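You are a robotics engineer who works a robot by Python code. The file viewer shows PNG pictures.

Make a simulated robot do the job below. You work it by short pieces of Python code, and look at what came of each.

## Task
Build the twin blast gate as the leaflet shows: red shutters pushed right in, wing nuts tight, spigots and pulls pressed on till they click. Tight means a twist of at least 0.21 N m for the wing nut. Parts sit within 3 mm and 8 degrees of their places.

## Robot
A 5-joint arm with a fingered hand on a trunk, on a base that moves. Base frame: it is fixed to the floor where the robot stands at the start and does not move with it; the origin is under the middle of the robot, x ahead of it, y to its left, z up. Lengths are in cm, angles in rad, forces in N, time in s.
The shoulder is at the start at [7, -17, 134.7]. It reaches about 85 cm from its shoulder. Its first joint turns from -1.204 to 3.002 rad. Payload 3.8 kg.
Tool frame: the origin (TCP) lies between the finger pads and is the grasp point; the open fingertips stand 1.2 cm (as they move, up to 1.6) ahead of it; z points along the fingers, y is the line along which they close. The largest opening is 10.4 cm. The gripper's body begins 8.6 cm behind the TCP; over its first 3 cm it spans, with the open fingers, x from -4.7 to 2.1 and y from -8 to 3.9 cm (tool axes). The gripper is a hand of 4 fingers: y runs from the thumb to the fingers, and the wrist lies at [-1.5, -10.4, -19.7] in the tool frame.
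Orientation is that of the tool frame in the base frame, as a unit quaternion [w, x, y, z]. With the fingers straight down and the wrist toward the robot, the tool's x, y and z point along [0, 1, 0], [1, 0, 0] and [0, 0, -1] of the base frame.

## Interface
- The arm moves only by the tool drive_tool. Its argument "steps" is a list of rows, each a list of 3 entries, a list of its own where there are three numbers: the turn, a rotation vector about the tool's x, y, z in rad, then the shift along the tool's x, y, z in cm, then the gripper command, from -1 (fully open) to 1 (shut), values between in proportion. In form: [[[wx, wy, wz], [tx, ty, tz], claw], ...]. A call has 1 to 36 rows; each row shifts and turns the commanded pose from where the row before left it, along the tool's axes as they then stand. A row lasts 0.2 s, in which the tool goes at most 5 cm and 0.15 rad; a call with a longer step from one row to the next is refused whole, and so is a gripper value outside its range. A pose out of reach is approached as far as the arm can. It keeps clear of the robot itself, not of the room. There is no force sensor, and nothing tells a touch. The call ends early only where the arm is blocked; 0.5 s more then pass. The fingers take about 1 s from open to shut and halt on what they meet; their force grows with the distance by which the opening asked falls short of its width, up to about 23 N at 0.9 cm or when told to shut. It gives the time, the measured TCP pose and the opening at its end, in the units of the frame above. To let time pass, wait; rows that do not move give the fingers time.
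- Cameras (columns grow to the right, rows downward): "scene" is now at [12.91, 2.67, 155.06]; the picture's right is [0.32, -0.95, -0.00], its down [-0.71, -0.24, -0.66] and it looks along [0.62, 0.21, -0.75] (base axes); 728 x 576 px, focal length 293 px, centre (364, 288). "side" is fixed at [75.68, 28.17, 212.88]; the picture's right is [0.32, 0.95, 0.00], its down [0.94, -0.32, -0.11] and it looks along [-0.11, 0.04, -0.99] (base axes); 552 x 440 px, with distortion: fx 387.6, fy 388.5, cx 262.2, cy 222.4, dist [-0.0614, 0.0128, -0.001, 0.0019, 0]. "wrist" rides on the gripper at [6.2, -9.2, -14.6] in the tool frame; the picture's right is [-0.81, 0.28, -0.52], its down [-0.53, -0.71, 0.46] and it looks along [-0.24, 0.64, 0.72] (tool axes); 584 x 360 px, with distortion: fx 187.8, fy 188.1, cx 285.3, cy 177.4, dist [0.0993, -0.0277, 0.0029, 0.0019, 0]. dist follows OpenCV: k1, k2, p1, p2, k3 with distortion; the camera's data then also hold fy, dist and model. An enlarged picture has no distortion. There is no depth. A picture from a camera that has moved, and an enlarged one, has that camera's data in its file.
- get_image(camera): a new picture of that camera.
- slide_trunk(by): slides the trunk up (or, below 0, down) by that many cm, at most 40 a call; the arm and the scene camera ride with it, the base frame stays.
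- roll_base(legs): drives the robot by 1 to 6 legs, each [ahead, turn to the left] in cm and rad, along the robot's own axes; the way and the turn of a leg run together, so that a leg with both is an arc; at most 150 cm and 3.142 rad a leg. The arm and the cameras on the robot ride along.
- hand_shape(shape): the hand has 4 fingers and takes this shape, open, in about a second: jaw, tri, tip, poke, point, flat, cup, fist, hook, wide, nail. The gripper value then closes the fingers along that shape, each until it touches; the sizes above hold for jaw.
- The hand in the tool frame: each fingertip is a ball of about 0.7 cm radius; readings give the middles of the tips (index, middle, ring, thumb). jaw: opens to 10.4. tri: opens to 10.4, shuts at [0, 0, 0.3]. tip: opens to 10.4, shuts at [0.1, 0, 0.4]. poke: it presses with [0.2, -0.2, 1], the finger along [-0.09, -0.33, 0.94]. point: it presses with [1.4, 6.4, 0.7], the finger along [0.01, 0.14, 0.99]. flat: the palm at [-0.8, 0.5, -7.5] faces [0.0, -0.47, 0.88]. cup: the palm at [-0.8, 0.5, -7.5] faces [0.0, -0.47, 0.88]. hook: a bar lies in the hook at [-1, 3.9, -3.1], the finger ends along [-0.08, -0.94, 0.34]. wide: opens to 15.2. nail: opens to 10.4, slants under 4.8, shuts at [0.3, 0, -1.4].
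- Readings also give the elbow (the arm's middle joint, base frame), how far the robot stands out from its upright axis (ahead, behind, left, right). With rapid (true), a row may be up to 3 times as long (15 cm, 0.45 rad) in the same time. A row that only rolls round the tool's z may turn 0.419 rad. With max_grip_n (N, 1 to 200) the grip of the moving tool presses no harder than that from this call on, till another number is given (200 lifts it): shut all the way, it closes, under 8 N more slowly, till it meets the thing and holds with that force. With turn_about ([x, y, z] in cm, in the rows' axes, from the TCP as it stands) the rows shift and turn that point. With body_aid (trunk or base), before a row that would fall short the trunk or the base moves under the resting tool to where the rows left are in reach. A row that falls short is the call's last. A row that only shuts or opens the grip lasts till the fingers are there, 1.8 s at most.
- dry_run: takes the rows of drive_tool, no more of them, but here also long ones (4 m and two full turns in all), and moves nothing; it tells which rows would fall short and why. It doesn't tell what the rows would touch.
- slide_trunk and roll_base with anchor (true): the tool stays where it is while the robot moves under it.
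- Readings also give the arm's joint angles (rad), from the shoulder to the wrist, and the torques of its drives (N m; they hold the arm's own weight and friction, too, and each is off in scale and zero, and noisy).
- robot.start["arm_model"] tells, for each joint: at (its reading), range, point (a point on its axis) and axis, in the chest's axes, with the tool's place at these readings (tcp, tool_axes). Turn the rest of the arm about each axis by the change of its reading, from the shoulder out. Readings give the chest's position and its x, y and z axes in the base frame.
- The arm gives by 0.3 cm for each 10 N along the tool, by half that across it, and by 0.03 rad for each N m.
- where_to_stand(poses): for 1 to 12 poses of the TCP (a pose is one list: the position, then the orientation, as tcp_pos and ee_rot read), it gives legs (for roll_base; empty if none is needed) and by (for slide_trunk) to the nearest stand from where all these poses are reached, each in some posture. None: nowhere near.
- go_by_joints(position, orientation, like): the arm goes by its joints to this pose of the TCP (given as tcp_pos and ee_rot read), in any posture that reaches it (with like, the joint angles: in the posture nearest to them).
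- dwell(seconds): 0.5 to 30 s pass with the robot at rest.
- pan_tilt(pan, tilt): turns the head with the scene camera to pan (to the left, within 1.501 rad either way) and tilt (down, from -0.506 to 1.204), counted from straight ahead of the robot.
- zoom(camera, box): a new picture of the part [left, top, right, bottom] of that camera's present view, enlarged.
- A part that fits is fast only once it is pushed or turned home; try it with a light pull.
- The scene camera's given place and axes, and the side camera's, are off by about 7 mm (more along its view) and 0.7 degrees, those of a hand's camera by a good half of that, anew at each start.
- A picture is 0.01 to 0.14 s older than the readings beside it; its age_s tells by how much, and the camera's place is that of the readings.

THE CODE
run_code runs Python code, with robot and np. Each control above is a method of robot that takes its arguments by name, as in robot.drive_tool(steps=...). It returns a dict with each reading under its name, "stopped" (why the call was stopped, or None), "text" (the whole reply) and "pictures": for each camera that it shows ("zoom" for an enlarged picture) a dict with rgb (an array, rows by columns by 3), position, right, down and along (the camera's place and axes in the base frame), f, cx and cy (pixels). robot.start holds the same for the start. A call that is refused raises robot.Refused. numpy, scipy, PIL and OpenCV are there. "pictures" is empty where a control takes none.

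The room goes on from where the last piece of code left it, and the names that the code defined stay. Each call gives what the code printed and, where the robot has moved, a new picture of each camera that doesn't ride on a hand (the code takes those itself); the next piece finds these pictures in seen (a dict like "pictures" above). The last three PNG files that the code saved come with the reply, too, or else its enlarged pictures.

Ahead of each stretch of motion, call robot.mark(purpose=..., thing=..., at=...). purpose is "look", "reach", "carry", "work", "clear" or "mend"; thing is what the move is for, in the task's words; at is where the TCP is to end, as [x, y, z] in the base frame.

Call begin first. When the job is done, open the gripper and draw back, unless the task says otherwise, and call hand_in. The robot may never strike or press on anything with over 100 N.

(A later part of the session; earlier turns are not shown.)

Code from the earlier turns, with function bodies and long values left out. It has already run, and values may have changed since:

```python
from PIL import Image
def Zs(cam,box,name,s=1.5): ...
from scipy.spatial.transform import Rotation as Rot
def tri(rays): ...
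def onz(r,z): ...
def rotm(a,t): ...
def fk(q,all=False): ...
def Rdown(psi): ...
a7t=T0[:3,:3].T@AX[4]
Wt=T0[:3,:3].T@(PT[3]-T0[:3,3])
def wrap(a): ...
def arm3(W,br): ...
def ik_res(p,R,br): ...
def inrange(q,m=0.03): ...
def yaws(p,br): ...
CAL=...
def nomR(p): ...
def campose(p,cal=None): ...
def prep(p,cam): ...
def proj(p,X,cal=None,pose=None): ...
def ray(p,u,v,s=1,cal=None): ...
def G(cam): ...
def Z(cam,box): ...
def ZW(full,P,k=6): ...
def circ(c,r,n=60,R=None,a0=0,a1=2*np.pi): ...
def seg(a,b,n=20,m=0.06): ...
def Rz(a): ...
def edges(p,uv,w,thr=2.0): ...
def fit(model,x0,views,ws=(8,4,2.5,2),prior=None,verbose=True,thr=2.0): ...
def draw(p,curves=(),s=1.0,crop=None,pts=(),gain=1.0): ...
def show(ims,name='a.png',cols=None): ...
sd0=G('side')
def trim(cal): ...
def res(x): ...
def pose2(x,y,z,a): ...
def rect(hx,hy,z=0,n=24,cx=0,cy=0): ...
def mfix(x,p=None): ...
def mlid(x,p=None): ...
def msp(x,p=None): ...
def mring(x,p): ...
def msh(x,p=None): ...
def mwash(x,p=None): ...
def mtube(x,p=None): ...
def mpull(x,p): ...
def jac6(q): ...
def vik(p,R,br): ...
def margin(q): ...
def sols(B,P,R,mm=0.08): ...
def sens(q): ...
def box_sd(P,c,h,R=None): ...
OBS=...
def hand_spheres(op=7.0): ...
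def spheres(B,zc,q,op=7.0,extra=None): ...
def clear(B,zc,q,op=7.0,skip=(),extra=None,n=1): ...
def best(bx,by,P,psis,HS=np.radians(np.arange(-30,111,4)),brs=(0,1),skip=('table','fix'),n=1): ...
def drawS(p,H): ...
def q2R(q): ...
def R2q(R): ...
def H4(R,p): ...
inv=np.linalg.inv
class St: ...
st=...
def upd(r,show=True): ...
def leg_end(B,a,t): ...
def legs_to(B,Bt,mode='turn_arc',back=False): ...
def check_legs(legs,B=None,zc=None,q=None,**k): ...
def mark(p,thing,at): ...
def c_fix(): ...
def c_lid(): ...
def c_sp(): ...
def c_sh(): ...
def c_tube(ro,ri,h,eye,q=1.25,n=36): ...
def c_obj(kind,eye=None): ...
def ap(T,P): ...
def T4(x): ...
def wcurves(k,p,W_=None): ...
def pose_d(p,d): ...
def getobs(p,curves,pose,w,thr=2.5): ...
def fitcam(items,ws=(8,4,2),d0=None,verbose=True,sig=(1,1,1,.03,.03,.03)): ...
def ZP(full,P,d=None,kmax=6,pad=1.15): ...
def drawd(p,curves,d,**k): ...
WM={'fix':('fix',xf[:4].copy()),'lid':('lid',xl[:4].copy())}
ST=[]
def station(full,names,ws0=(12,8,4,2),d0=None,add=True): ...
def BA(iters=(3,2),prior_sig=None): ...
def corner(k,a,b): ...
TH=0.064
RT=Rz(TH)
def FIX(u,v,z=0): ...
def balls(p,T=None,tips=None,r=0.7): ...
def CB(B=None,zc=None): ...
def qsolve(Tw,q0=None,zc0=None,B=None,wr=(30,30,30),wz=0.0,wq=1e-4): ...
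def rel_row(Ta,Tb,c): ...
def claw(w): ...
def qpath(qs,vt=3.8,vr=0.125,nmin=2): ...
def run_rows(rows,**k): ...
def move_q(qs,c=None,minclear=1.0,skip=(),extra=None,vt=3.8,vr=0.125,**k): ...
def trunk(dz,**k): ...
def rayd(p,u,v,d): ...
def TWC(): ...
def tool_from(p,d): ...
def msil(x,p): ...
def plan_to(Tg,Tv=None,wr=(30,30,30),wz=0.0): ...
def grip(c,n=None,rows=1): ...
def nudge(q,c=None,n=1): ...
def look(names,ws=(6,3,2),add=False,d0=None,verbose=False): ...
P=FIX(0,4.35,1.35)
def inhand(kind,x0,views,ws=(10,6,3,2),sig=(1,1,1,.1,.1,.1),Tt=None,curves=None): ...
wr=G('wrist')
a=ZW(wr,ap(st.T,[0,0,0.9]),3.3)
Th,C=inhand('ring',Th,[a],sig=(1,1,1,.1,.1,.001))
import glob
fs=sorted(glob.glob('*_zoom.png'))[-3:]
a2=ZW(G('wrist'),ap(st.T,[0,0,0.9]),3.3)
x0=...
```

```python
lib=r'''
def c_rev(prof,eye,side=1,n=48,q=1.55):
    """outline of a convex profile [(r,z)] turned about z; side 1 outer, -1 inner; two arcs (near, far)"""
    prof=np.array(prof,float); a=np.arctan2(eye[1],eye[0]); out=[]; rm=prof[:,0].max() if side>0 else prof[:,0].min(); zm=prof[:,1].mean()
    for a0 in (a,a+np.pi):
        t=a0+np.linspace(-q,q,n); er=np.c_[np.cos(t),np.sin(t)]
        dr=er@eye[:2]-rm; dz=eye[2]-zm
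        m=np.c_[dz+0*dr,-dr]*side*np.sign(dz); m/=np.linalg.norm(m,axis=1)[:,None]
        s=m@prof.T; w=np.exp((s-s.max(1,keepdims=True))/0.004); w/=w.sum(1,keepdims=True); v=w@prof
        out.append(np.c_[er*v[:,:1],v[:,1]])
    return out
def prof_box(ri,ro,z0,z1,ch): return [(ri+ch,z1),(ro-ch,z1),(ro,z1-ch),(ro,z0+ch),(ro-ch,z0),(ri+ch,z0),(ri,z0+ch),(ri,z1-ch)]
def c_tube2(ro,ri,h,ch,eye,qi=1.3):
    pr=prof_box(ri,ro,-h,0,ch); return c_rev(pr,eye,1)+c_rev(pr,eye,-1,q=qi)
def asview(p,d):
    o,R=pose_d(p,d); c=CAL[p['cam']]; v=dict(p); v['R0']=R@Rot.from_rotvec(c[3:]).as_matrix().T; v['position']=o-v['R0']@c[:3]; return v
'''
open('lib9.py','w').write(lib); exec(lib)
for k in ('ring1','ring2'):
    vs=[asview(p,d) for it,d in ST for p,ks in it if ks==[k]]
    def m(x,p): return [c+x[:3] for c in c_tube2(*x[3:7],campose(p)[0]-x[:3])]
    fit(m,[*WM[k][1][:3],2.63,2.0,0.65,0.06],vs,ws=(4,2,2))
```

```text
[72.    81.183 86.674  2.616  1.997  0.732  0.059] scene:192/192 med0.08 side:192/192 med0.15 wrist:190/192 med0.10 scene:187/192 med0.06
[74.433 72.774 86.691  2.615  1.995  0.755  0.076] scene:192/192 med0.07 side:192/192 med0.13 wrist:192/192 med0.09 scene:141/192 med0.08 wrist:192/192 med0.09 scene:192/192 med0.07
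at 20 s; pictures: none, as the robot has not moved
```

```python
s=open('lib5.py').read().replace("return c_tube(2.62,1.995,0.615,eye)","return c_tube2(2.615,1.997,0.73,0.06,eye)"); open('lib5.py','w').write(s); exec(s)
for k in ('ring1','ring2'): WM[k][1][2]=86.68
Th,C=inhand('ring',H4(Rdown(0).T,[-0.14,-0.1,0.8]),[a2],sig=(1,1,1,.1,.1,.001))
def hand_spheres(op=7.0):
    w=op/2+0.7; H=[]
    for t in np.linspace(0,1,7):
        c=Wt+a7t*(3+13*t); r=4.2-2.0*t
        for dx in (-1.3*t,1.3*t): H.append([*(c+[dx,0,0]),r])
    H.append([6.2,-9.8,-15.5,2.6]); H.append([3,-10,-16.5,1.5])
    for x in (0.8,-1.05)+((-2.8,) if st.r['shape'] in('jaw','wide') else ()):
        for t in np.linspace(0,1,6): H.append([x*(1+0.2*(1-t)),2.5*(1-t)+w*t+1.6*np.sin(np.pi*t),-7*(1-t)+0.6*t,1.0-0.3*t])
    H+=[[-3.2,2,-4.5,1.1],[-2.7,-0.6,-5,1.1]]
    for t in np.linspace(0,1,6): H.append([-0.1,-3.0*(1-t)-w*t-0.3*np.sin(np.pi*t),-9*(1-t)+0.5*t,1.8-1.05*t])
    return np.array(H)
Bt=np.r_[st.B[:2],np.radians(25)]
q,zc,e=qsolve(H4(Rdown(TH+np.pi/2),P),[-0.95,2.0,2.0,0.2,1.05],129,B=Bt); print(q,zc,e)
legs=[[0.0,float(Bt[2]-st.h)]]; print(check_legs(legs,q=q,op=5,extra=[[0,0,-0.5,2.7]]), (CB()@fk(q))[:3,3])
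move_q(q)
upd(robot.roll_base(legs=legs))
wr=G('wrist'); show(draw(wr,wcurves('fix',wr),s=2,gain=1.3))
```

```text
[-0.022  0.026  0.006 -0.037 -0.012 -0.   ] wrist:140/192 med0.11
in tool [-0.114 -0.122  0.794] tilt [ 2.13 -0.68]
[-0.943  2.05   2.022  0.233  1.046] 129.50698149617787 (np.float64(0.0), array([ 0., -0., -0.]))
((0.9529991496639361, 'stud1'), array([15.28 , 55.38 ,  0.436])) [56.701 74.617 96.152]
rows 12 clear 5.2 legL
t23.0 tcp[56.58 74.66 96.18] psi131.73 tilt[0.17 0.19] w4.35 B[15.29 55.39] h63.02 zc133.41 q[-0.942  2.049  2.025  0.236  1.049] tau[6.5  7.21 0.26 0.22 0.02]
t25.3 tcp[59.77 45.51 96.08] psi94.01 tilt[0.23 0.12] w4.36 B[15.27 55.37] h25.47 zc133.41 q[-0.944  2.047  2.019  0.237  1.045] tau[7.26 8.76 0.31 0.24 0.09]
at 25 s; pictures: scene, side, a.png
```

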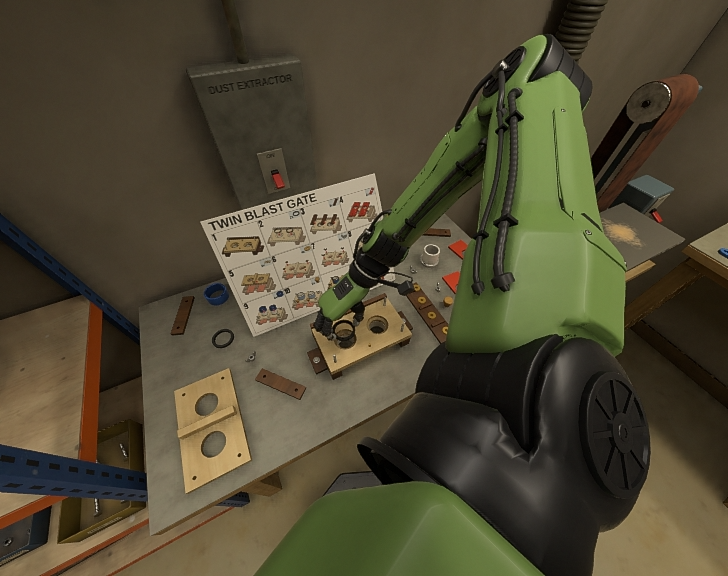

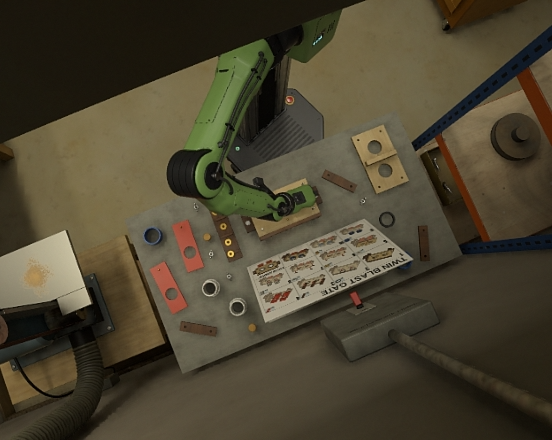

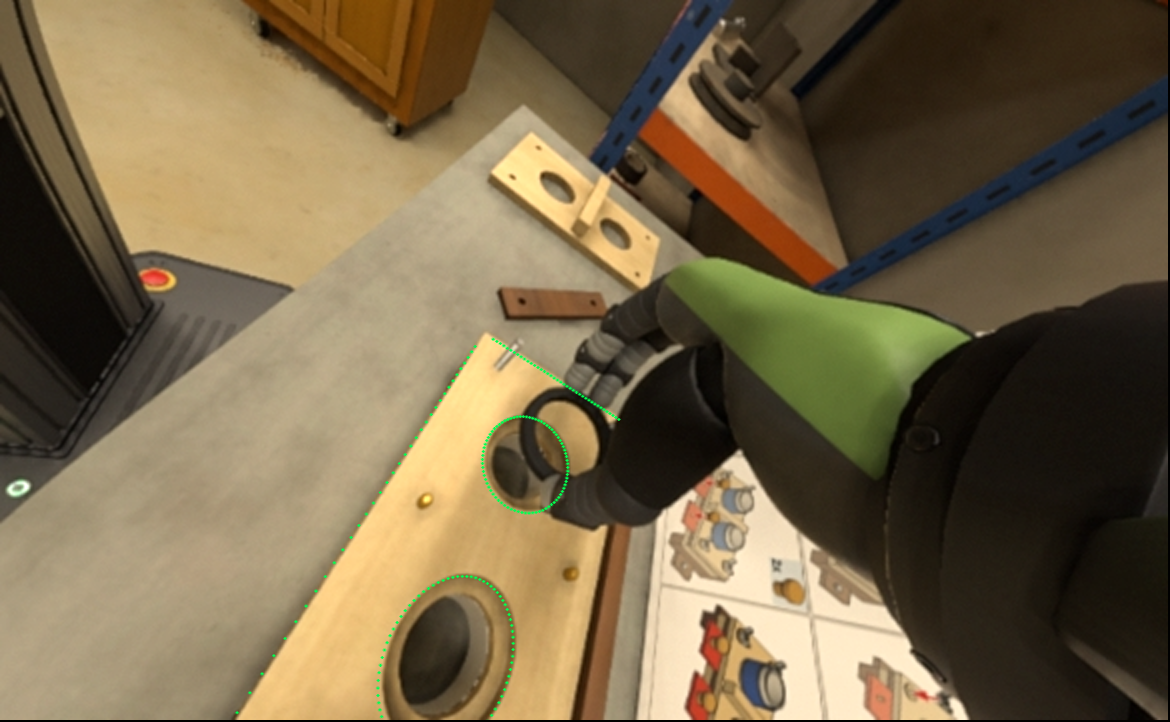

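```python
lib=r'''
def tiles(full,names,d=None):
    it=[]
    for k in names:
        if isinstance(k,tuple):   # (object, world point, zoom)
            it.append((ZW(full,k[1],k[2]),[k[0]]))
        else: it.append((ZP(full,np.concatenate(wcurves(k,full)),d),[k]))
    return it
def look(names,ws=(8,4,2),add=False,cam='wrist'):
    full=G(cam); it=tiles(full,names)
    d=fitcam([(p,wcurves(ks[0],p)) for p,ks in it],ws=ws,verbose=True,sig=(.15,.15,.15,.003,.003,.003))
    if add: ST.append([it,d])
    if cam!='wrist': st.sc=asview(full,d); st.ds=d; st.its=it; return d
    st.wr=asview(full,d); st.d=d; st.Tv=tool_from(full,d); R=st.Tv[:3,:3]; st.it=it
    print('seen tcp',st.Tv[:3,3],'psi',np.degrees(np.arctan2(R[1,1],R[0,1])).round(2),'tilt',np.degrees(R[2,:2]).round(2)); return st.Tv
def zv(cam,P,k):
    """zoom with this station's camera correction"""
    if cam=='side': return ZW(sd0,P,k)
    v=ZW(st.wr if cam=='wrist' else st.sc,P,k); f=st.wr if cam=='wrist' else st.sc; v['position']=f['position']; v['R0']=f['R0']; return v
def fitobj(kind,T0_,views,ws=(8,4,2,2),sig=(1,1,1,.1,.1,.1),curves=None,thr=1.5):
    cf=curves or (lambda e:c_obj(kind,e)); CC={id(p):cf(ap(inv(T0_),campose(p)[0])) for p in views}
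    def Tx(x): return T0_@H4(Rot.from_rotvec(x[3:6]).as_matrix(),x[:3])
    def m(x,p): T=Tx(x); return [ap(T,c) for c in CC[id(p)]]
    x=fit(m,np.zeros(6),views,ws=ws,prior=lambda x:x/np.array(sig)*0.3,thr=thr)
    return Tx(x),[m(x,p) for p in views]
def infix(T,name=''):
    F=inv(T4(WM['fix'][1]))@T; print(name,'in gate frame',F[:3,3],'yaw',np.degrees(np.arctan2(F[1,0],F[0,0])).round(2),'tilt',np.degrees(F[:2,2]).round(2)); return F
def roll(legs,minclear=1.5,**k):
    c,B=check_legs(legs,**k); print('base clear',round(c[0],1),c[1],B)
    if c[0]<minclear: raise Exception('too close')
    return upd(robot.roll_base(legs=[[float(a),float(t)] for a,t in legs]))
FIXT=lambda k=3:[('fix',FIX(-1,5.5),k),('fix',FIX(-1,-4),k*0.8)]
'''
open('lib10.py','w').write(lib); exec(lib)
look(FIXT()+['lid','spA'],add=True); look([('fix',FIX(0,0),4),'lid','spA','ring2','spB'],add=True,cam='scene')
names=BA(); print({k:WM[k][1].round(3) for k in ('fix','ring2')})
```

```text
cam wrist [-0.073  0.034 -0.106 -0.002 -0.     0.002] 762 / 789 med 0.19
seen tcp [59.717 45.339 96.148] psi 94.0 tilt [0.12 0.22]
cam scene [-0.068  0.012 -0.068 -0.001  0.001  0.   ] 1112 / 1116 med 0.1
scene [-0.212 -0.464  0.614 -0.011  0.006 -0.004] sd [0.048 0.159 0.193 0.001 0.001 0.001]
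side [ 0.461 -0.017 -0.678  0.002 -0.001 -0.002] sd [0.08  0.08  0.243 0.001 0.    0.001]
wrist [-0.572 -0.056 -0.472  0.     0.006  0.002] sd [0.132 0.115 0.182 0.001 0.001 0.001]
noise [('scene', np.float64(0.01), np.float64(0.0003)), ('side', np.float64(0.0), np.float64(0.0)), ('wrist', np.float64(0.02), np.float64(0.0013)), ('scene', np.float64(0.03), np.float64(0.0006)), ('wrist', np.float64(0.03), np.float64(0.0005)), ('wrist', np.float64(0.05), np.float64(0.0017)), ('scene', np.float64(0.07), np.float64(0.0003)), ('wrist', np.float64(0.05), np.float64(0.002)), ('scene', np.float64(0.05), np.float64(0.0007))] rms 0.23
{'fix': array([59.999, 40.735, 90.903,  0.065]), 'ring2': array([74.376, 72.83 , 86.664,  0.002])}
at 25 s; pictures: 179_zoom.png, 180_zoom.png, 181_zoom.png
```

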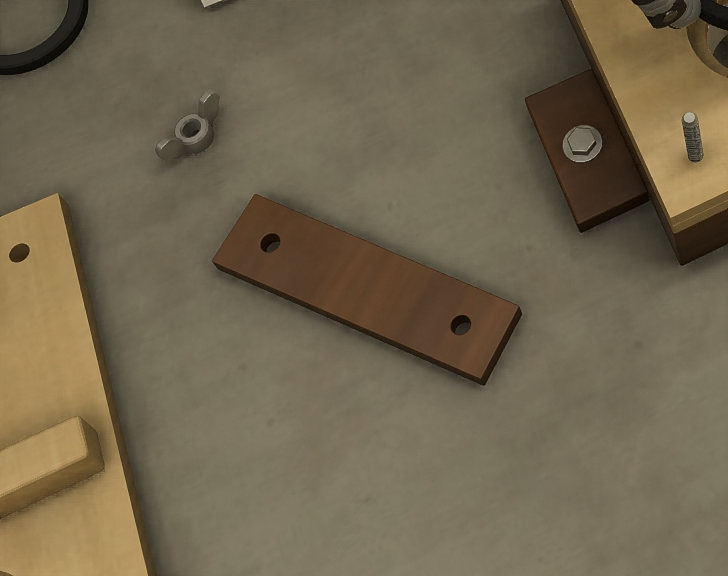

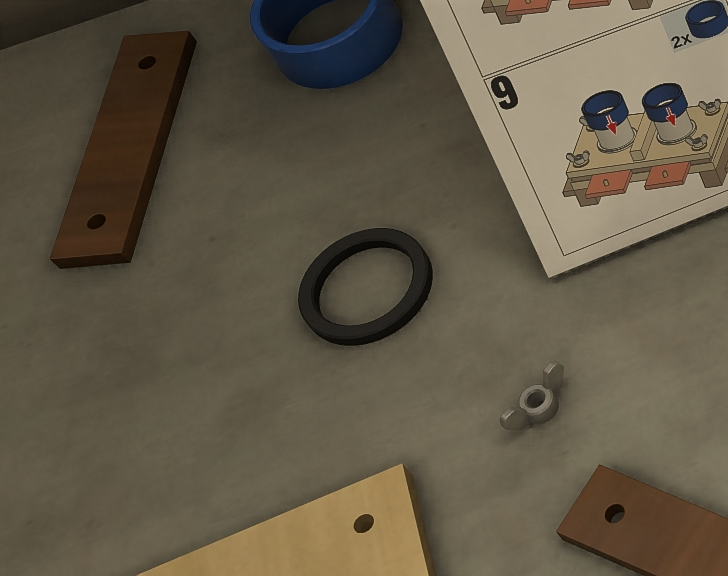

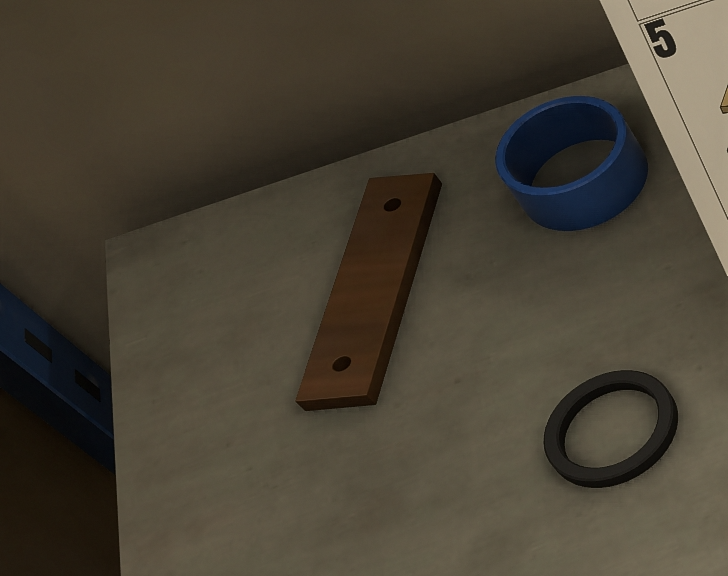

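```python
look(FIXT()); look([('fix',FIX(0,0),4)],cam='scene')
Tr=st.Tv@Th; a=zv('wrist',Tr[:3,3],3.3); b=zv('scene',Tr[:3,3],6)
for vs in ([a],[b],[a,b]):
    T,C=fitobj('ring',Tr,vs,sig=(1,1,1,.1,.1,.001)); infix(T); print((inv(st.Tv)@T)[:3,3])
Th=inv(st.Tv)@T
show([draw(a,C[0]+wcurves('fix',a),gain=1.2,s=1.3),draw(b,C[1]+wcurves('fix',b),gain=1.4,s=1.6,crop=(T[:3,3],170))])
```

```text
cam wrist [-0.136  0.006 -0.055 -0.001  0.004 -0.001] 272 / 291 med 0.19
seen tcp [59.721 45.408 96.142] psi 94.05 tilt [-0.16  0.32]
cam scene [ 0.051  0.23  -0.035  0.002 -0.001  0.001] 274 / 280 med 0.08
[-0.059  0.047  0.045  0.021  0.005  0.   ] wrist:136/192 med0.19
 in gate frame [0.094 4.505 4.487] yaw 90.34 tilt [-1.09 -0.72]
[-0.066 -0.181  0.751]
[-0.134 -0.018 -0.054  0.029  0.016 -0.   ] scene:179/192 med0.17
 in gate frame [0.163 4.432 4.389] yaw 90.33 tilt [-0.6  -0.08]
[-0.134 -0.255  0.849]
[-0.101  0.063  0.113  0.03   0.008  0.   ] wrist:135/192 med0.20 scene:180/192 med0.18
 in gate frame [0.075 4.462 4.554] yaw 90.34 tilt [-0.58 -0.54]
[-0.047 -0.223  0.684]
at 25 s; pictures: a.png
```

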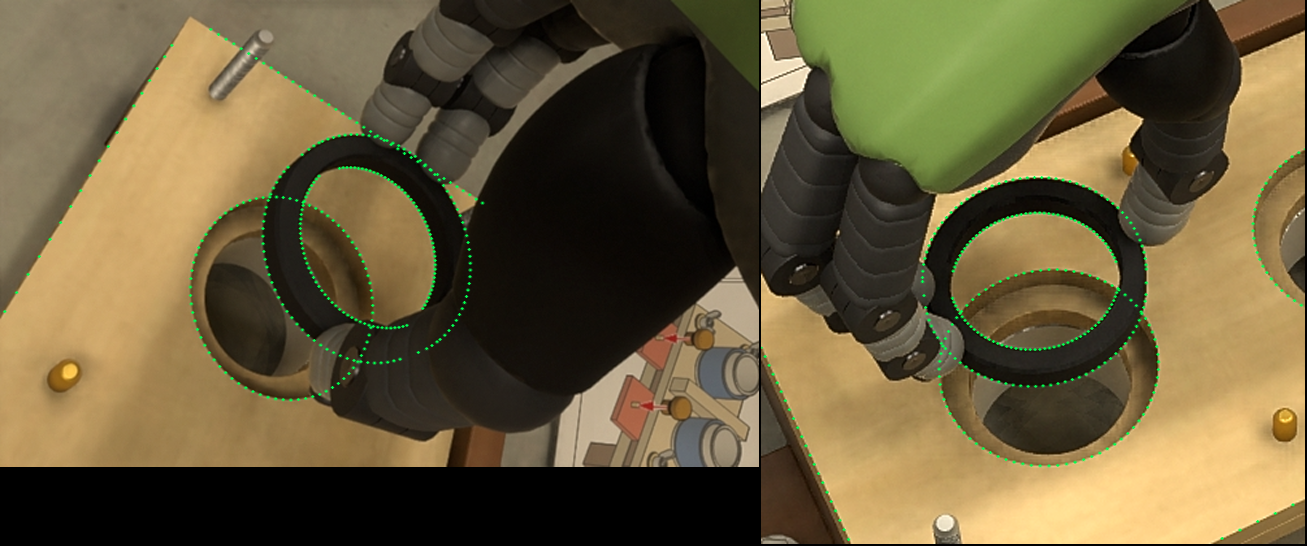

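```python
def shift_to(dw,Tv=None,wr=(30,30,30),dpsi=0):
    Tv=st.Tv if Tv is None else Tv; Tg=H4(Rz(dpsi)@Tv[:3,:3],Tv[:3,3]+dw); return plan_to(Tg,Tv,wr)
F=infix(T); dw=RT@(np.array([0,4.35,1.0])-[0.085,4.475,4.52])
q,dz=shift_to(dw); nudge(q); trunk(dz)
def ringcheck(Th):
    look(FIXT()); look([('fix',FIX(0,0),4)],cam='scene')
    Tr=st.Tv@Th; a=zv('wrist',Tr[:3,3],3.3); b=zv('scene',Tr[:3,3],6)
    T,C=fitobj('ring',Tr,[a,b],sig=(1,1,1,.1,.1,.001),ws=(5,3,2,2)); F=infix(T); print('in tool',(inv(st.Tv)@T)[:3,3])
    show([draw(a,C[0],gain=1.2,s=1.3),draw(b,C[1],gain=1.4,s=1.6,crop=(T[:3,3],150))]); return T,F
T,F=ringcheck(Th)
```

```text
in gate frame [0.075 4.462 4.554] yaw 90.34 tilt [-0.58 -0.54]
dq [-0.004 -0.004 -0.001 -0.    -0.006] trunk -3.36 err (np.float64(0.0), array([-0.,  0., -0.]))
t25.7 tcp[59.71 45.36 95.92] psi94.24 tilt[0.11 0.23] w4.36 B[15.14 55.47] h25.51 zc133.42 q[-0.948  2.044  2.021  0.237  1.042] tau[6.91 7.47 0.25 0.24 0.04]
t26.8 tcp[59.7  45.36 92.63] psi94.24 tilt[0.11 0.23] w4.36 B[15.31 55.43] h25.51 zc130.03 q[-0.946  2.046  2.019  0.237  1.042] tau[7.03 7.56 0.98 0.23 0.04]
cam wrist [-0.248 -0.139  0.117  0.001  0.011 -0.009] 176 / 197 med 0.14
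seen tcp [59.65  45.432 92.633] psi 94.16 tilt [-0.63  0.43]
cam scene [ 0.041  0.163 -0.008  0.002 -0.001  0.001] 250 / 263 med 0.1
[-0.011  0.008  0.011  0.009  0.001 -0.   ] wrist:120/192 med0.26 scene:166/192 med0.14
 in gate frame [0.004 4.481 1.056] yaw 90.45 tilt [-0.51 -0.61]
in tool [-0.04  -0.235  0.673]
at 27 s; pictures: scene, side, a.png
```

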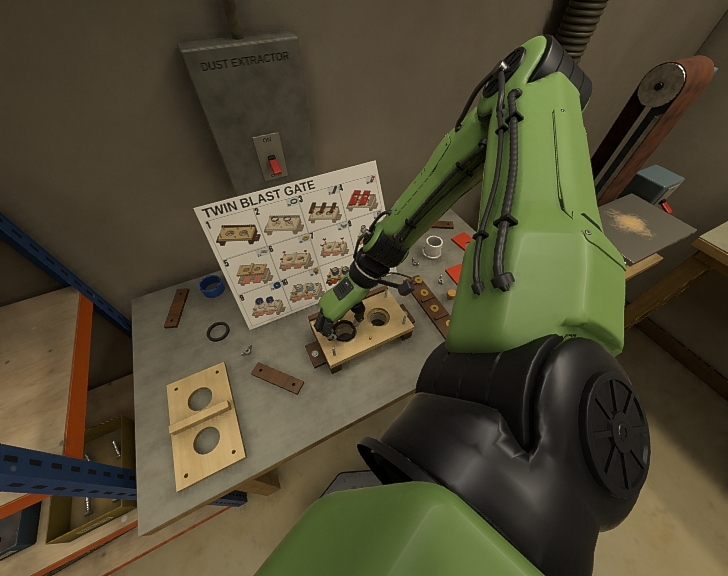

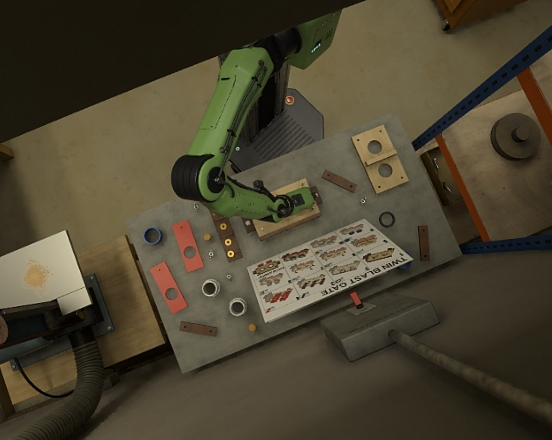

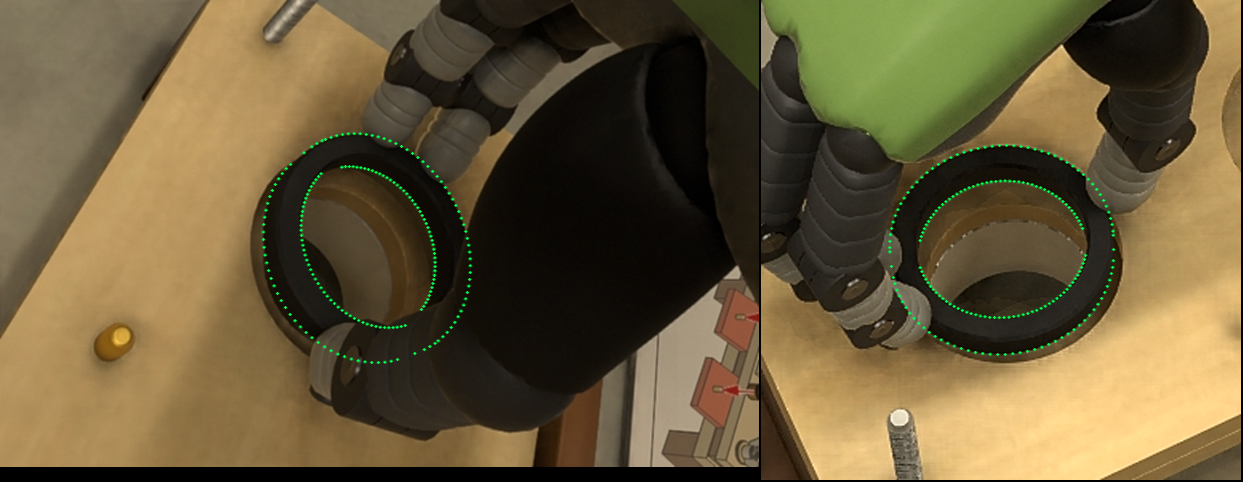

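```python
lib=r'''
def c_cyl(c,r,z0,z1,eye,n=12):
    a=np.arctan2(eye[1]-c[1],eye[0]-c[0]); D=np.hypot(eye[1]-c[1],eye[0]-c[0]); b=np.arccos(min(r/max(D,r),1))
    return [seg([c[0]+r*np.cos(t),c[1]+r*np.sin(t),z0],[c[0]+r*np.cos(t),c[1]+r*np.sin(t),z1],n) for t in (a+b,a-b)]
STUDS={'FL':(-4.2,8.7),'BL':(4.2,8.7),'FR':(-4.2,-8.7),'BR':(4.2,-8.7)}
def c_pin(c,r,h,rt,ch,eye,z0=0,n=16):
    e=np.array(eye,float)-[c[0],c[1],0]
    return c_cyl(c,r,z0,h-ch,eye,max(int((h-ch-z0)*5),5))+[c_rev([(r,h-ch),(rt,h),(0,h)],e,1,n,1.4)[1]+[c[0],c[1],0]]
'''
open('lib11.py','w').write(lib); exec(lib)
vs=[asview(p,d) for it,d in ST for p,ks in it if ks==['fix']]
TF=T4(WM['fix'][1])
def m(x,p):
    e=ap(inv(TF),campose(p)[0]); C=[]
    for c in STUDS.values(): C+=c_pin(np.sign(c)*x[:2],x[2],x[3],x[2]-x[4],x[4],e)
    for s in (1,-1): C+=c_pin((s*x[5],0),x[6],x[7],x[8],x[9],e)
    return [ap(TF,c) for c in C]
x=fit(m,[4.2,8.7,0.3,3.3,0.07,4.2,0.3,0.8,0.17,0.25],vs,ws=(6,3,2,2))
show([draw(vs[2],m(x,vs[2]),s=1.4),draw(vs[4],m(x,vs[4]),s=1.4)])
```

```text
Traceback (most recent call last):
  File "code35", line 19, in <module>
    x=fit(m,[4.2,8.7,0.3,3.3,0.07,4.2,0.3,0.8,0.17,0.25],vs,ws=(6,3,2,2))
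ValueError: operands could not be broadcast together with shapes (236,2) (244,2)
at 27 s; pictures: none, as the robot has not moved
```

```python
s=open('lib11.py').read().replace("max(int((h-ch-z0)*5),5)","nl").replace("z0=0,n=16)","z0=0,n=16,nl=10)"); open('lib11.py','w').write(s); exec(s)
x=fit(m,[4.2,8.7,0.3,3.3,0.07,4.2,0.3,0.8,0.17,0.25],vs,ws=(6,3,2,2))
show([draw(vs[2],m(x,vs[2]),s=1.4),draw(vs[4],m(x,vs[4]),s=1.4)])
```

```text
[4.2   8.702 0.292 3.547 0.399 4.2   0.287 0.928 0.125 0.974] scene:196/216 med0.16 side:124/216 med0.47 wrist:72/216 med0.17 wrist:75/216 med0.28 scene:152/216 med0.19
at 27 s; pictures: a.png
```

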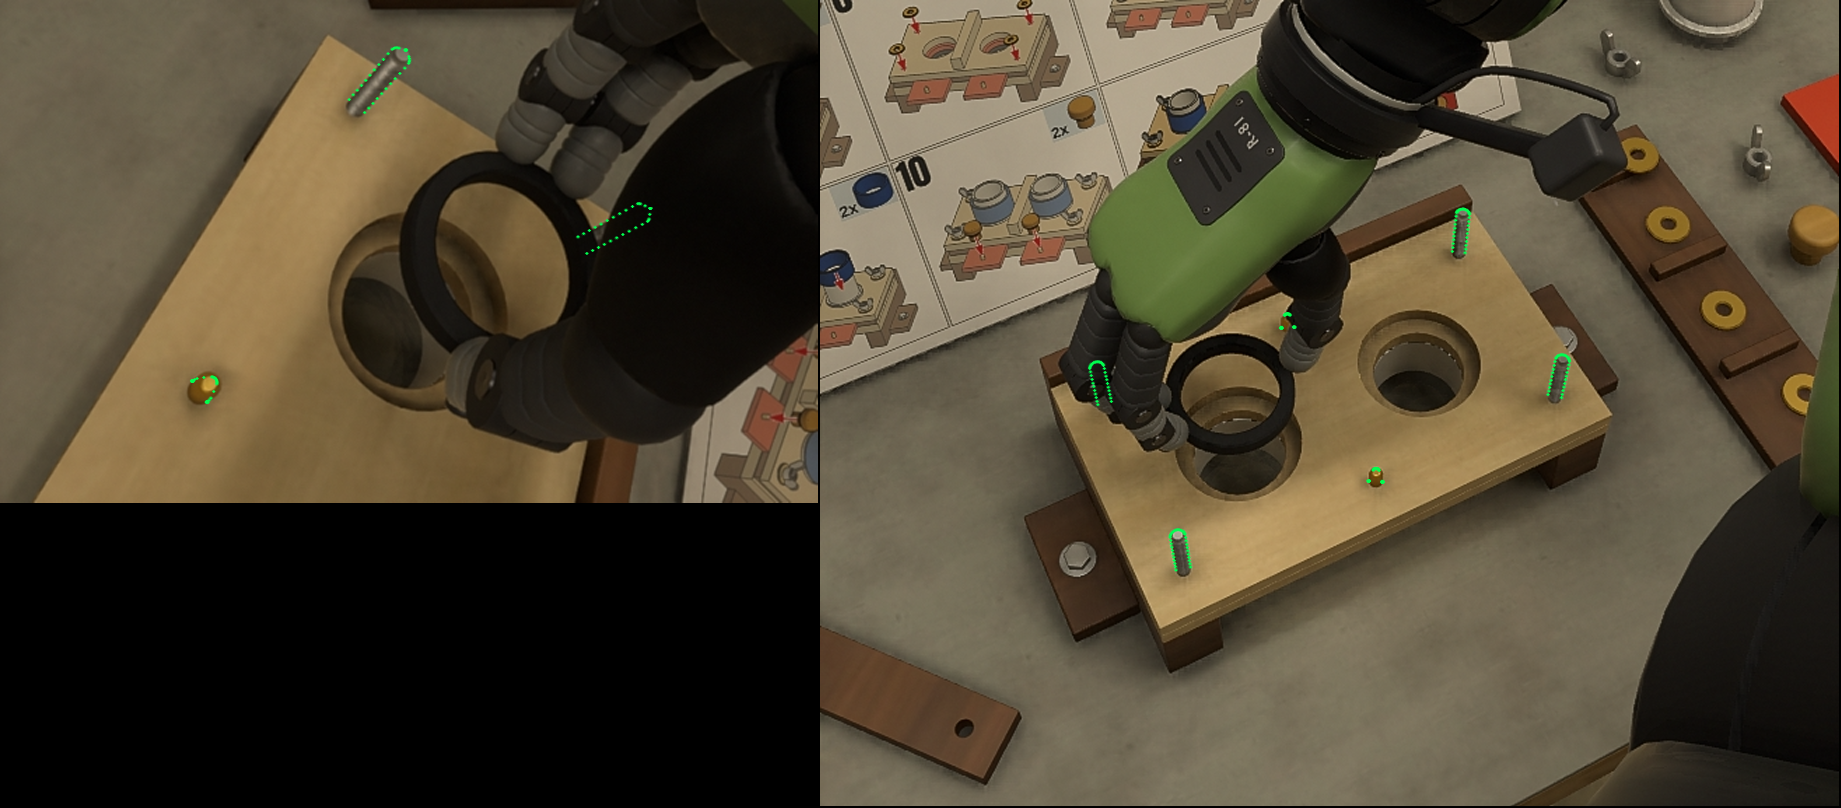

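```python
lib=r'''
def c_fix(eye):
    C=rect(6,10.5,n=60); C=[C[0],C[2],C[3]]+[circ([0,s*4.35,0],2.7,80) for s in (1,-1)]
    for c in STUDS.values(): C+=c_pin(c,0.295,3.3,0.22,0.08,eye,z0=0.2,nl=14)
    for s in (1,-1): C+=c_cyl((s*4.2,0),0.29,0.05,0.5,eye,8)
    return C
KIND={'fix':c_fix,'lid':lambda e:c_lid(),'sp':lambda e:c_sp(),'sh':lambda e:c_sh(),'ring':lambda e:c_tube2(2.615,1.997,0.73,0.06,e),
 'wash':lambda e:[circ([0,0,0],1.028,40),circ([0,0,0],0.41,20)],'spig':lambda e:[circ([0,0,0],2.355,60),circ([0,0,0],1.945,60)]}
def c_obj(kind,eye=None): return KIND[kind](eye)
def tiny(): Image.fromarray(np.zeros((8,8,3),np.uint8)).save('t.png')
'''
open('lib12.py','w').write(lib); exec(lib)
s=open('lib10.py').read().replace("sig=(.15,.15,.15,.003,.003,.003)","sig=(.02,.02,.02,.0005,.0005,.0005)"); open('lib10.py','w').write(s); exec(s)
def ringcheck(Th,extra=['lid','spA']):
    look(FIXT()+extra); look([('fix',FIX(0,0),4)]+extra,cam='scene')
    Tr=st.Tv@Th; a=zv('wrist',Tr[:3,3],3.3); b=zv('scene',Tr[:3,3],6)
    T,C=fitobj('ring',Tr,[a,b],sig=(1,1,1,.1,.1,.001),ws=(5,3,2,2)); F=infix(T); print('in tool',(inv(st.Tv)@T)[:3,3])
    show([draw(a,C[0]+wcurves('fix',a),gain=1.2,s=1.3),draw(b,C[1]+wcurves('fix',b),gain=1.4,s=1.6,crop=(T[:3,3],150))]); return T,F
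T,F=ringcheck(Th)
```

```text
cam wrist [ 0.007 -0.12   0.117  0.001 -0.001 -0.001] 792 / 823 med 0.18
seen tcp [59.669 45.433 92.626] psi 94.14 tilt [0.16 0.22]
cam scene [-0.039  0.01  -0.009 -0.001 -0.    -0.   ] 953 / 1003 med 0.09
[-0.003  0.007  0.002  0.003  0.002 -0.   ] wrist:124/192 med0.19 scene:172/192 med0.11
 in gate frame [0.015 4.486 1.04 ] yaw 90.42 tilt [-0.08 -0.31]
in tool [-0.04  -0.227  0.682]
at 27 s; pictures: a.png
```

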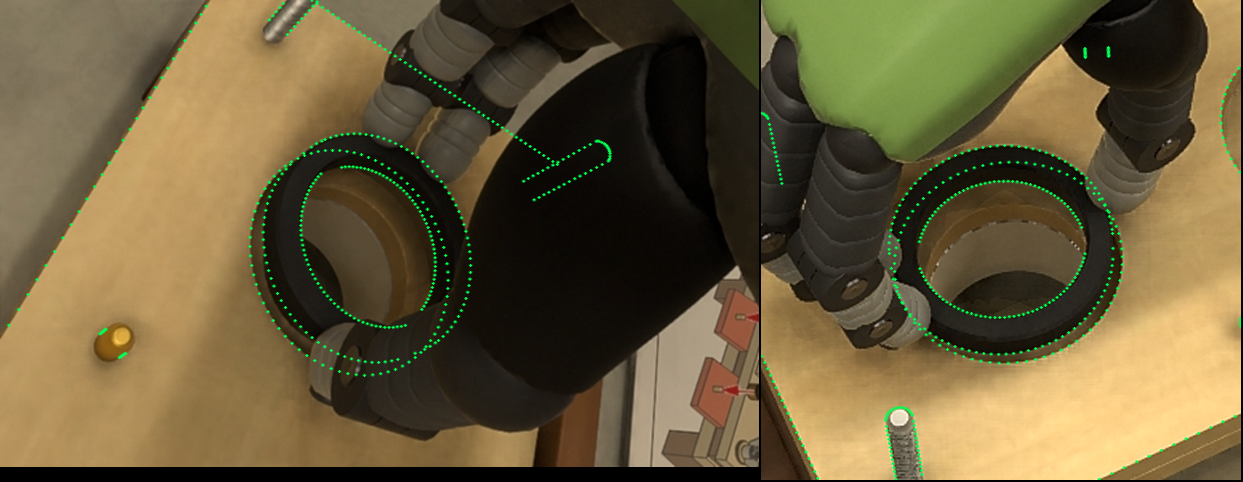

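```python
q,dz=shift_to(RT@np.array([0-F[0,3],4.35-F[1,3],0])); nudge(q)
T,F=ringcheck(Th)
```

```text
dq [-0.003 -0.003 -0.003  0.002 -0.004] trunk 0.13 err (np.float64(0.0), array([-0.,  0., -0.]))
t27.2 tcp[59.66 45.14 92.38] psi94.13 tilt[0.22 0.24] w4.36 B[15.34 55.42] h25.51 zc130.03 q[-0.949  2.04   2.018  0.239  1.038] tau[ 6.62  7.86 -0.33  0.35  0.03]
cam wrist [-0.025 -0.016  0.098 -0.    -0.001 -0.002] 798 / 843 med 0.2
seen tcp [59.653 45.342 92.549] psi 94.13 tilt [0.15 0.23]
cam scene [-0.04   0.002 -0.031 -0.001 -0.    -0.   ] 949 / 998 med 0.1
[-0.004  0.008 -0.002  0.003  0.002 -0.   ] wrist:127/192 med0.22 scene:167/192 med0.09
 in gate frame [-0.008  4.396  0.959] yaw 90.42 tilt [-0.08 -0.37]
in tool [-0.04  -0.228  0.686]
at 27 s; pictures: scene, side, a.png
```

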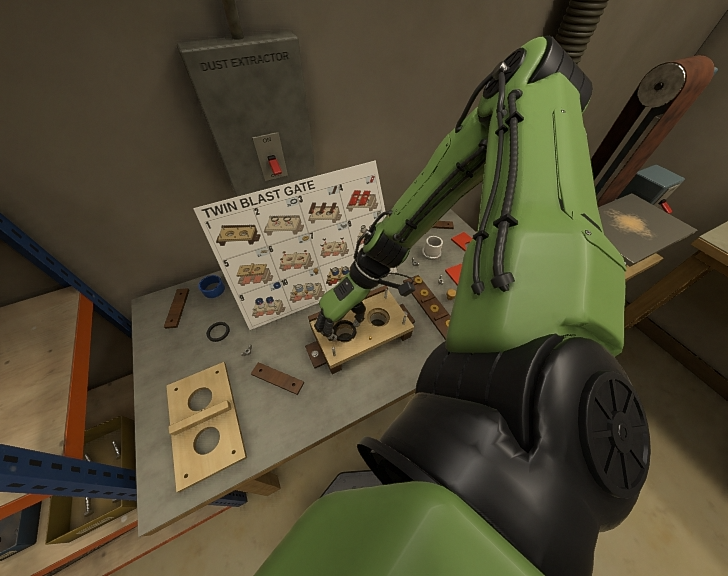

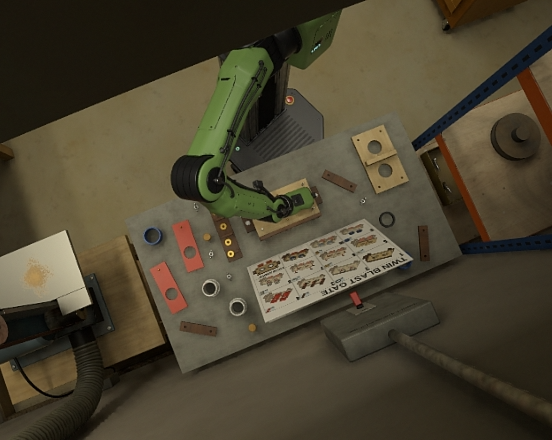

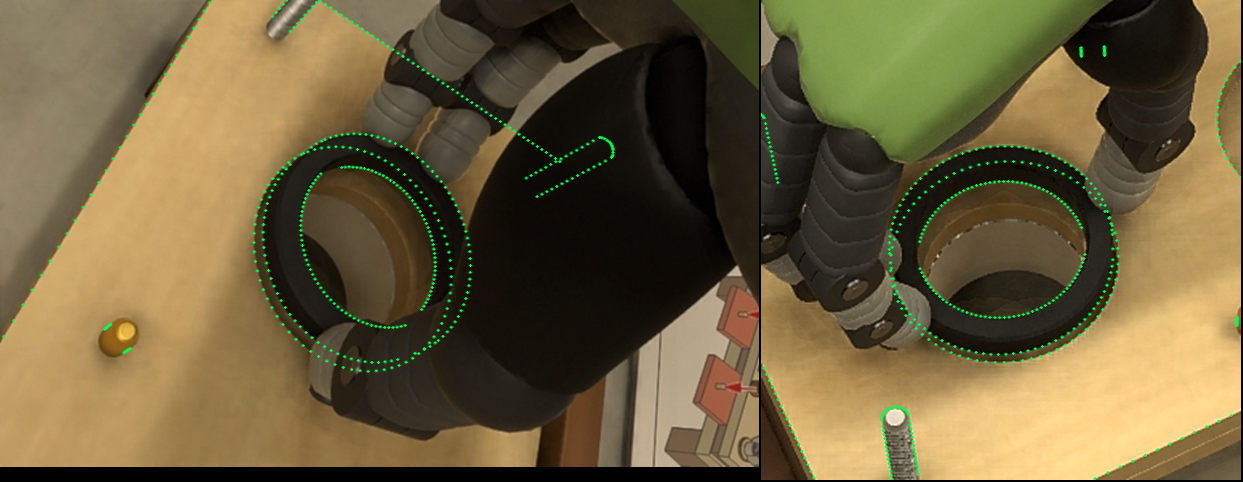

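```python
trunk(-0.35)
mark('clear','first black seal ring',st.T[:3,3]+[0,0,7])
grip(claw(6.8))
look(FIXT()+['lid','spA']); look([('fix',FIX(0,0),4),'lid'],cam='scene')
Tr=T4(np.r_[FIX(0,4.35,0.0),0]); a=zv('wrist',Tr[:3,3],3.3); b=zv('scene',Tr[:3,3],6)
show([draw(a,gain=1.2,s=1.3),draw(b,gain=1.4,s=1.6,crop=(Tr[:3,3],150))])
```

```text
t27.8 tcp[59.66 45.27 92.18] psi94.13 tilt[0.22 0.24] w4.41 B[15.27 55.5 ] h25.51 zc129.64 q[-0.949  2.042  2.018  0.239  1.038] tau[7.06 8.32 0.18 0.08 0.1 ]
t29.9 tcp[59.69 45.28 92.16] psi94.24 tilt[0.22 0.24] w6.94 B[15.3  55.53] h25.51 zc129.66 q[-0.949  2.04   2.018  0.239  1.037] tau[6.89 7.04 0.44 0.22 0.07]
tips [[0.88, 4.22, 0.42], [-0.91, 4.13, 0.41], [-2.58, -0.74, -5.52], [0.02, -4.31, 0.38]]
cam wrist [-0.052 -0.059 -0.     0.    -0.001 -0.001] 836 / 857 med 0.2
seen tcp [59.646 45.298 92.22 ] psi 94.13 tilt [0.12 0.24]
cam scene [-0.025  0.019 -0.053 -0.001 -0.    -0.   ] 806 / 858 med 0.09
at 30 s; pictures: scene, side, a.png
```

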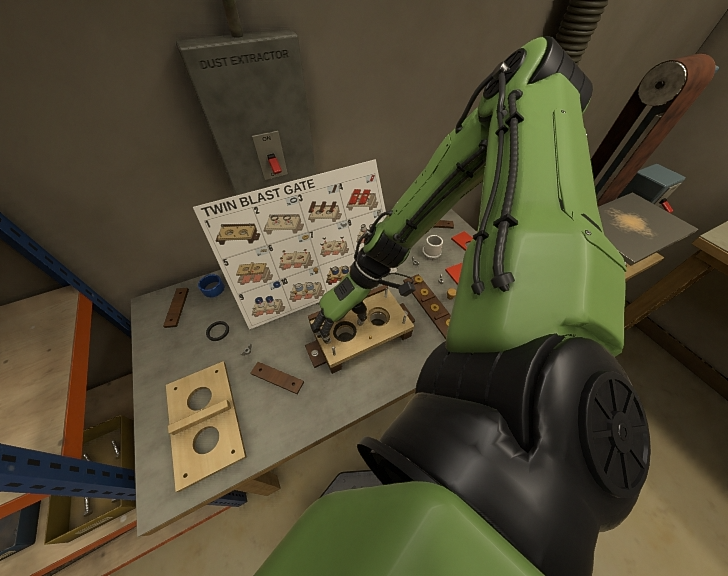

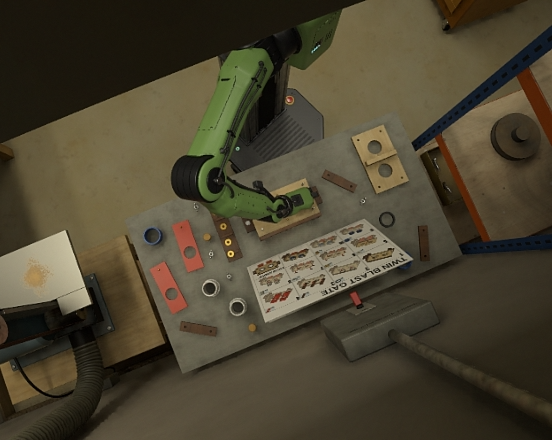

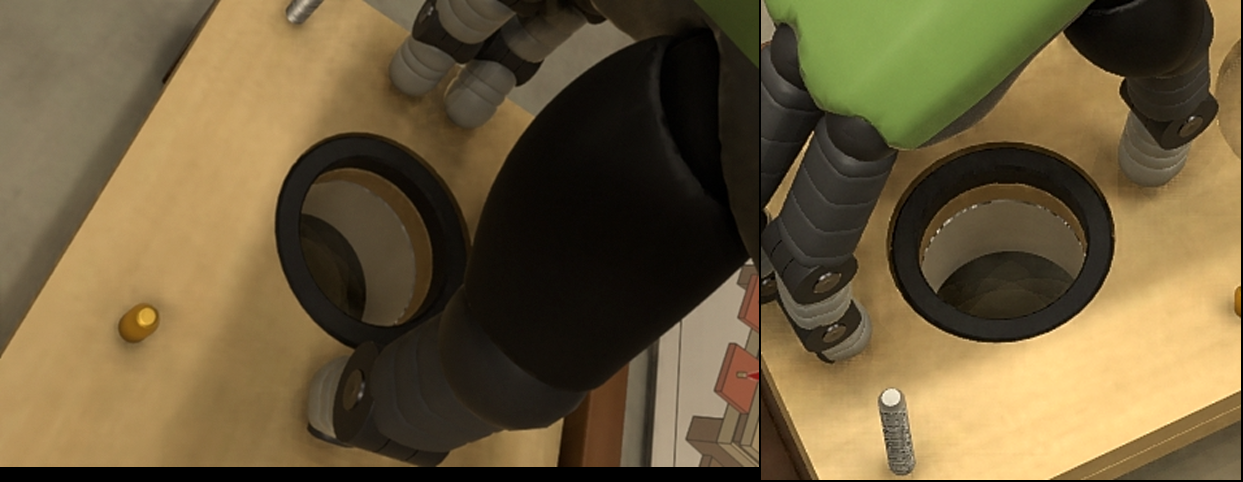

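```python
def options(P,hs,psis,B=None,op=7,skip=('table','fix'),brs=(0,1)):
    B0=st.B if B is None else B
    for h in hs:
        Bt=np.r_[B0[:2],np.radians(h)]
        for ps in psis:
            for zc,q,br in sols(Bt,P,Rdown(np.radians(ps))):
                if br in brs: print(h,ps,round(zc,1),q.round(2),np.round(sens(q),2),clear(Bt,zc,q,op,skip=skip,n=2))
P=np.r_[WM['ring2'][1][:2],87.3]
options(P,(52,56,60),(45,55,62))
```

```text
52 45 122.6 [-1.    2.35  1.92 -0.46  2.45] [0.06 0.31 0.31] [(1.5, 'leaf'), (5.1, 'legL')]
52 55 120.2 [-0.9   2.26  1.91 -0.3   2.22] [0.06 0.66 0.18] [(1.2, 'leaf'), (5.1, 'legL')]
52 62 119.1 [-0.85  2.22  1.89 -0.19  2.08] [0.06 0.85 0.15] [(0.9, 'leaf'), (5.1, 'legL')]
56 45 124.6 [-1.02  2.21  1.91 -0.49  2.37] [0.07 0.31 0.21] [(1.5, 'leaf'), (5.1, 'legL')]
56 55 123.1 [-0.93  2.12  1.9  -0.34  2.13] [0.06 0.6  0.11] [(1.2, 'leaf'), (5.1, 'legL')]
56 62 122.5 [-0.89  2.08  1.87 -0.22  1.99] [0.06 0.76 0.08] [(0.9, 'leaf'), (5.1, 'legL')]
60 45 126.6 [-1.03  2.06  1.9  -0.51  2.28] [0.07 0.35 0.13] [(1.5, 'leaf'), (5.1, 'legL')]
60 55 125.7 [-0.95  1.97  1.87 -0.36  2.04] [0.06 0.6  0.05] [(1.2, 'leaf'), (5.1, 'legL')]
60 62 125.4 [-0.92  1.93  1.84 -0.24  1.9 ] [0.06 0.72 0.04] [(0.9, 'leaf'), (5.1, 'legL')]
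at 30 s; pictures: none, as the robot has not moved
```

```python
OBS['leaf']=(OBS['leaf'][0]+[0.2,0.05,0.4],)+OBS['leaf'][1:]
sc=st.sc; pl=zv('scene',[79,66,98],2.5)
c,h,Rl=OBS['leaf']; corners=[c+Rl@(h*[a,b,0]) for a,b in ((-1,-1),(1,-1),(1,1),(-1,1))]
show(draw(pl,[seg(corners[i],corners[(i+1)%4],40) for i in range(4)]))
for h,ps in ((56,35),(56,45),(56,55),(64,35),(70,30)):
    Bt=np.r_[st.B[:2],np.radians(h)]
    for zc,q,br in sols(Bt,P,Rdown(np.radians(ps))):
        S_=spheres(Bt,zc,q); d=box_sd(S_[:,:3],*OBS['leaf'])-S_[:,3]; i=np.argsort(d)[:3]; print(h,ps,round(zc,1),q.round(2),d[i].round(1),[hand_spheres()[j-16].round(1) for j in i])
```

```text
56 45 124.6 [-1.02  2.21  1.91 -0.49  2.37] [1.5 1.7 2.1] [array([-2.6, -2.1, -8.7,  2.5]), array([ -2.4,  -3.4, -10.4,   2.9]), array([-2.8, -0.8, -7. ,  2.2])]
56 55 123.1 [-0.93  2.12  1.9  -0.34  2.13] [1.2 1.4 1.8] [array([ -2.4,  -3.4, -10.4,   2.9]), array([-2.6, -2.1, -8.7,  2.5]), array([ -2.1,  -4.7, -12.1,   3.2])]
at 30 s; pictures: a.png
```

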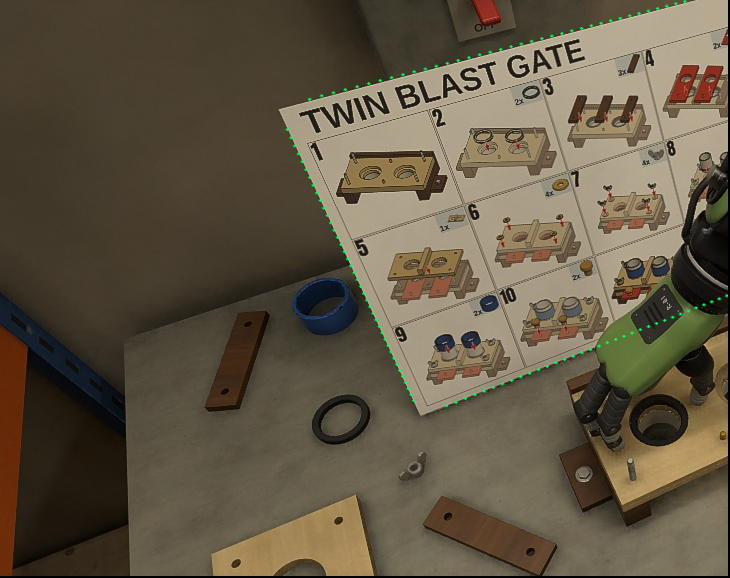

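```python
def grasp_T(c,psi,z,off=(-0.1,0,0)):
    R=Rdown(psi); return H4(R,np.r_[c[:2],z]-R@np.array(off))
def turn_to(hdeg,**k): return roll([[0.0,wrap(np.radians(hdeg)-st.h)]],**k)
def check_trunk(dz,**k): return min(clear(st.B,st.zc+dz*s,st.q,**k) for s in np.linspace(0,1,12))
Tg=grasp_T(WM['ring2'][1],np.radians(47),87.28)
mark('reach','second black seal ring',Tg[:3,3])
trunk(5.5)
turn_to(56)
q,zc,e=qsolve(Tg,[-1.0,2.2,1.9,-0.46,2.3],124); print(q,zc,e)
move_q(q)
dz=Tg[2,3]+3-st.T[2,3]; print(check_trunk(dz-3,skip=('table',)))
trunk(dz)
look(['ring2','lid','spB'],add=True); look(['lid','spA','ring2'],cam='scene',add=True)
show([draw(zv('scene',st.T[:3,3]+[0,0,5],3.5),gain=1.3),draw(zv('side',st.T[:3,3]+[0,0,5],4),gain=1.3)])
```

```text
t31.1 tcp[59.58 45.23 97.53] psi94.13 tilt[0.22 0.12] w7.03 B[15.45 55.37] h25.51 zc135.17 q[-0.951  2.04   2.019  0.236  1.037] tau[7.63 8.48 0.59 0.31 0.17]
base clear 2.5 stud1 [15.45  55.37   0.977]
t33.4 tcp[58.63 69.62 97.56] psi125.17 tilt[0.29 0.21] w7.03 B[15.29 55.51] h56.53 zc135.17 q[-0.949  2.04   2.018  0.239  1.037] tau[ 6.83  7.32 -0.09  0.36  0.02]
[-1.     2.171  1.914 -0.464  2.308] 124.48314733829083 (np.float64(0.0), array([-0.,  0., -0.]))
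rows 13 clear 4.6 leaf
t36.5 tcp[74.38 72.75 97.88] psi47.18 tilt[ 0.06 -0.15] w7.03 B[15.29 55.47] h56.52 zc135.19 q[-1.002  2.169  1.911 -0.459  2.306] tau[ 8.67  7.2  -1.31 -0.33  0.09]
(1.3676524665368857, 'leaf')
t37.9 tcp[74.29 72.65 90.3 ] psi47.18 tilt[ 0.11 -0.04] w7.03 B[15.26 55.56] h56.52 zc127.54 q[-1.     2.168  1.913 -0.461  2.304] tau[ 8.34  7.21 -0.98 -0.4   0.08]
cam wrist [-0.003 -0.051  0.226 -0.    -0.001 -0.002] 378 / 385 med 0.12
seen tcp [74.315 72.815 90.279] psi 47.15 tilt [-0.02 -0.1 ]
cam scene [ 0.029 -0.016  0.058 -0.    -0.     0.   ] 671 / 681 med 0.1
at 38 s; pictures: scene, side, a.png
```

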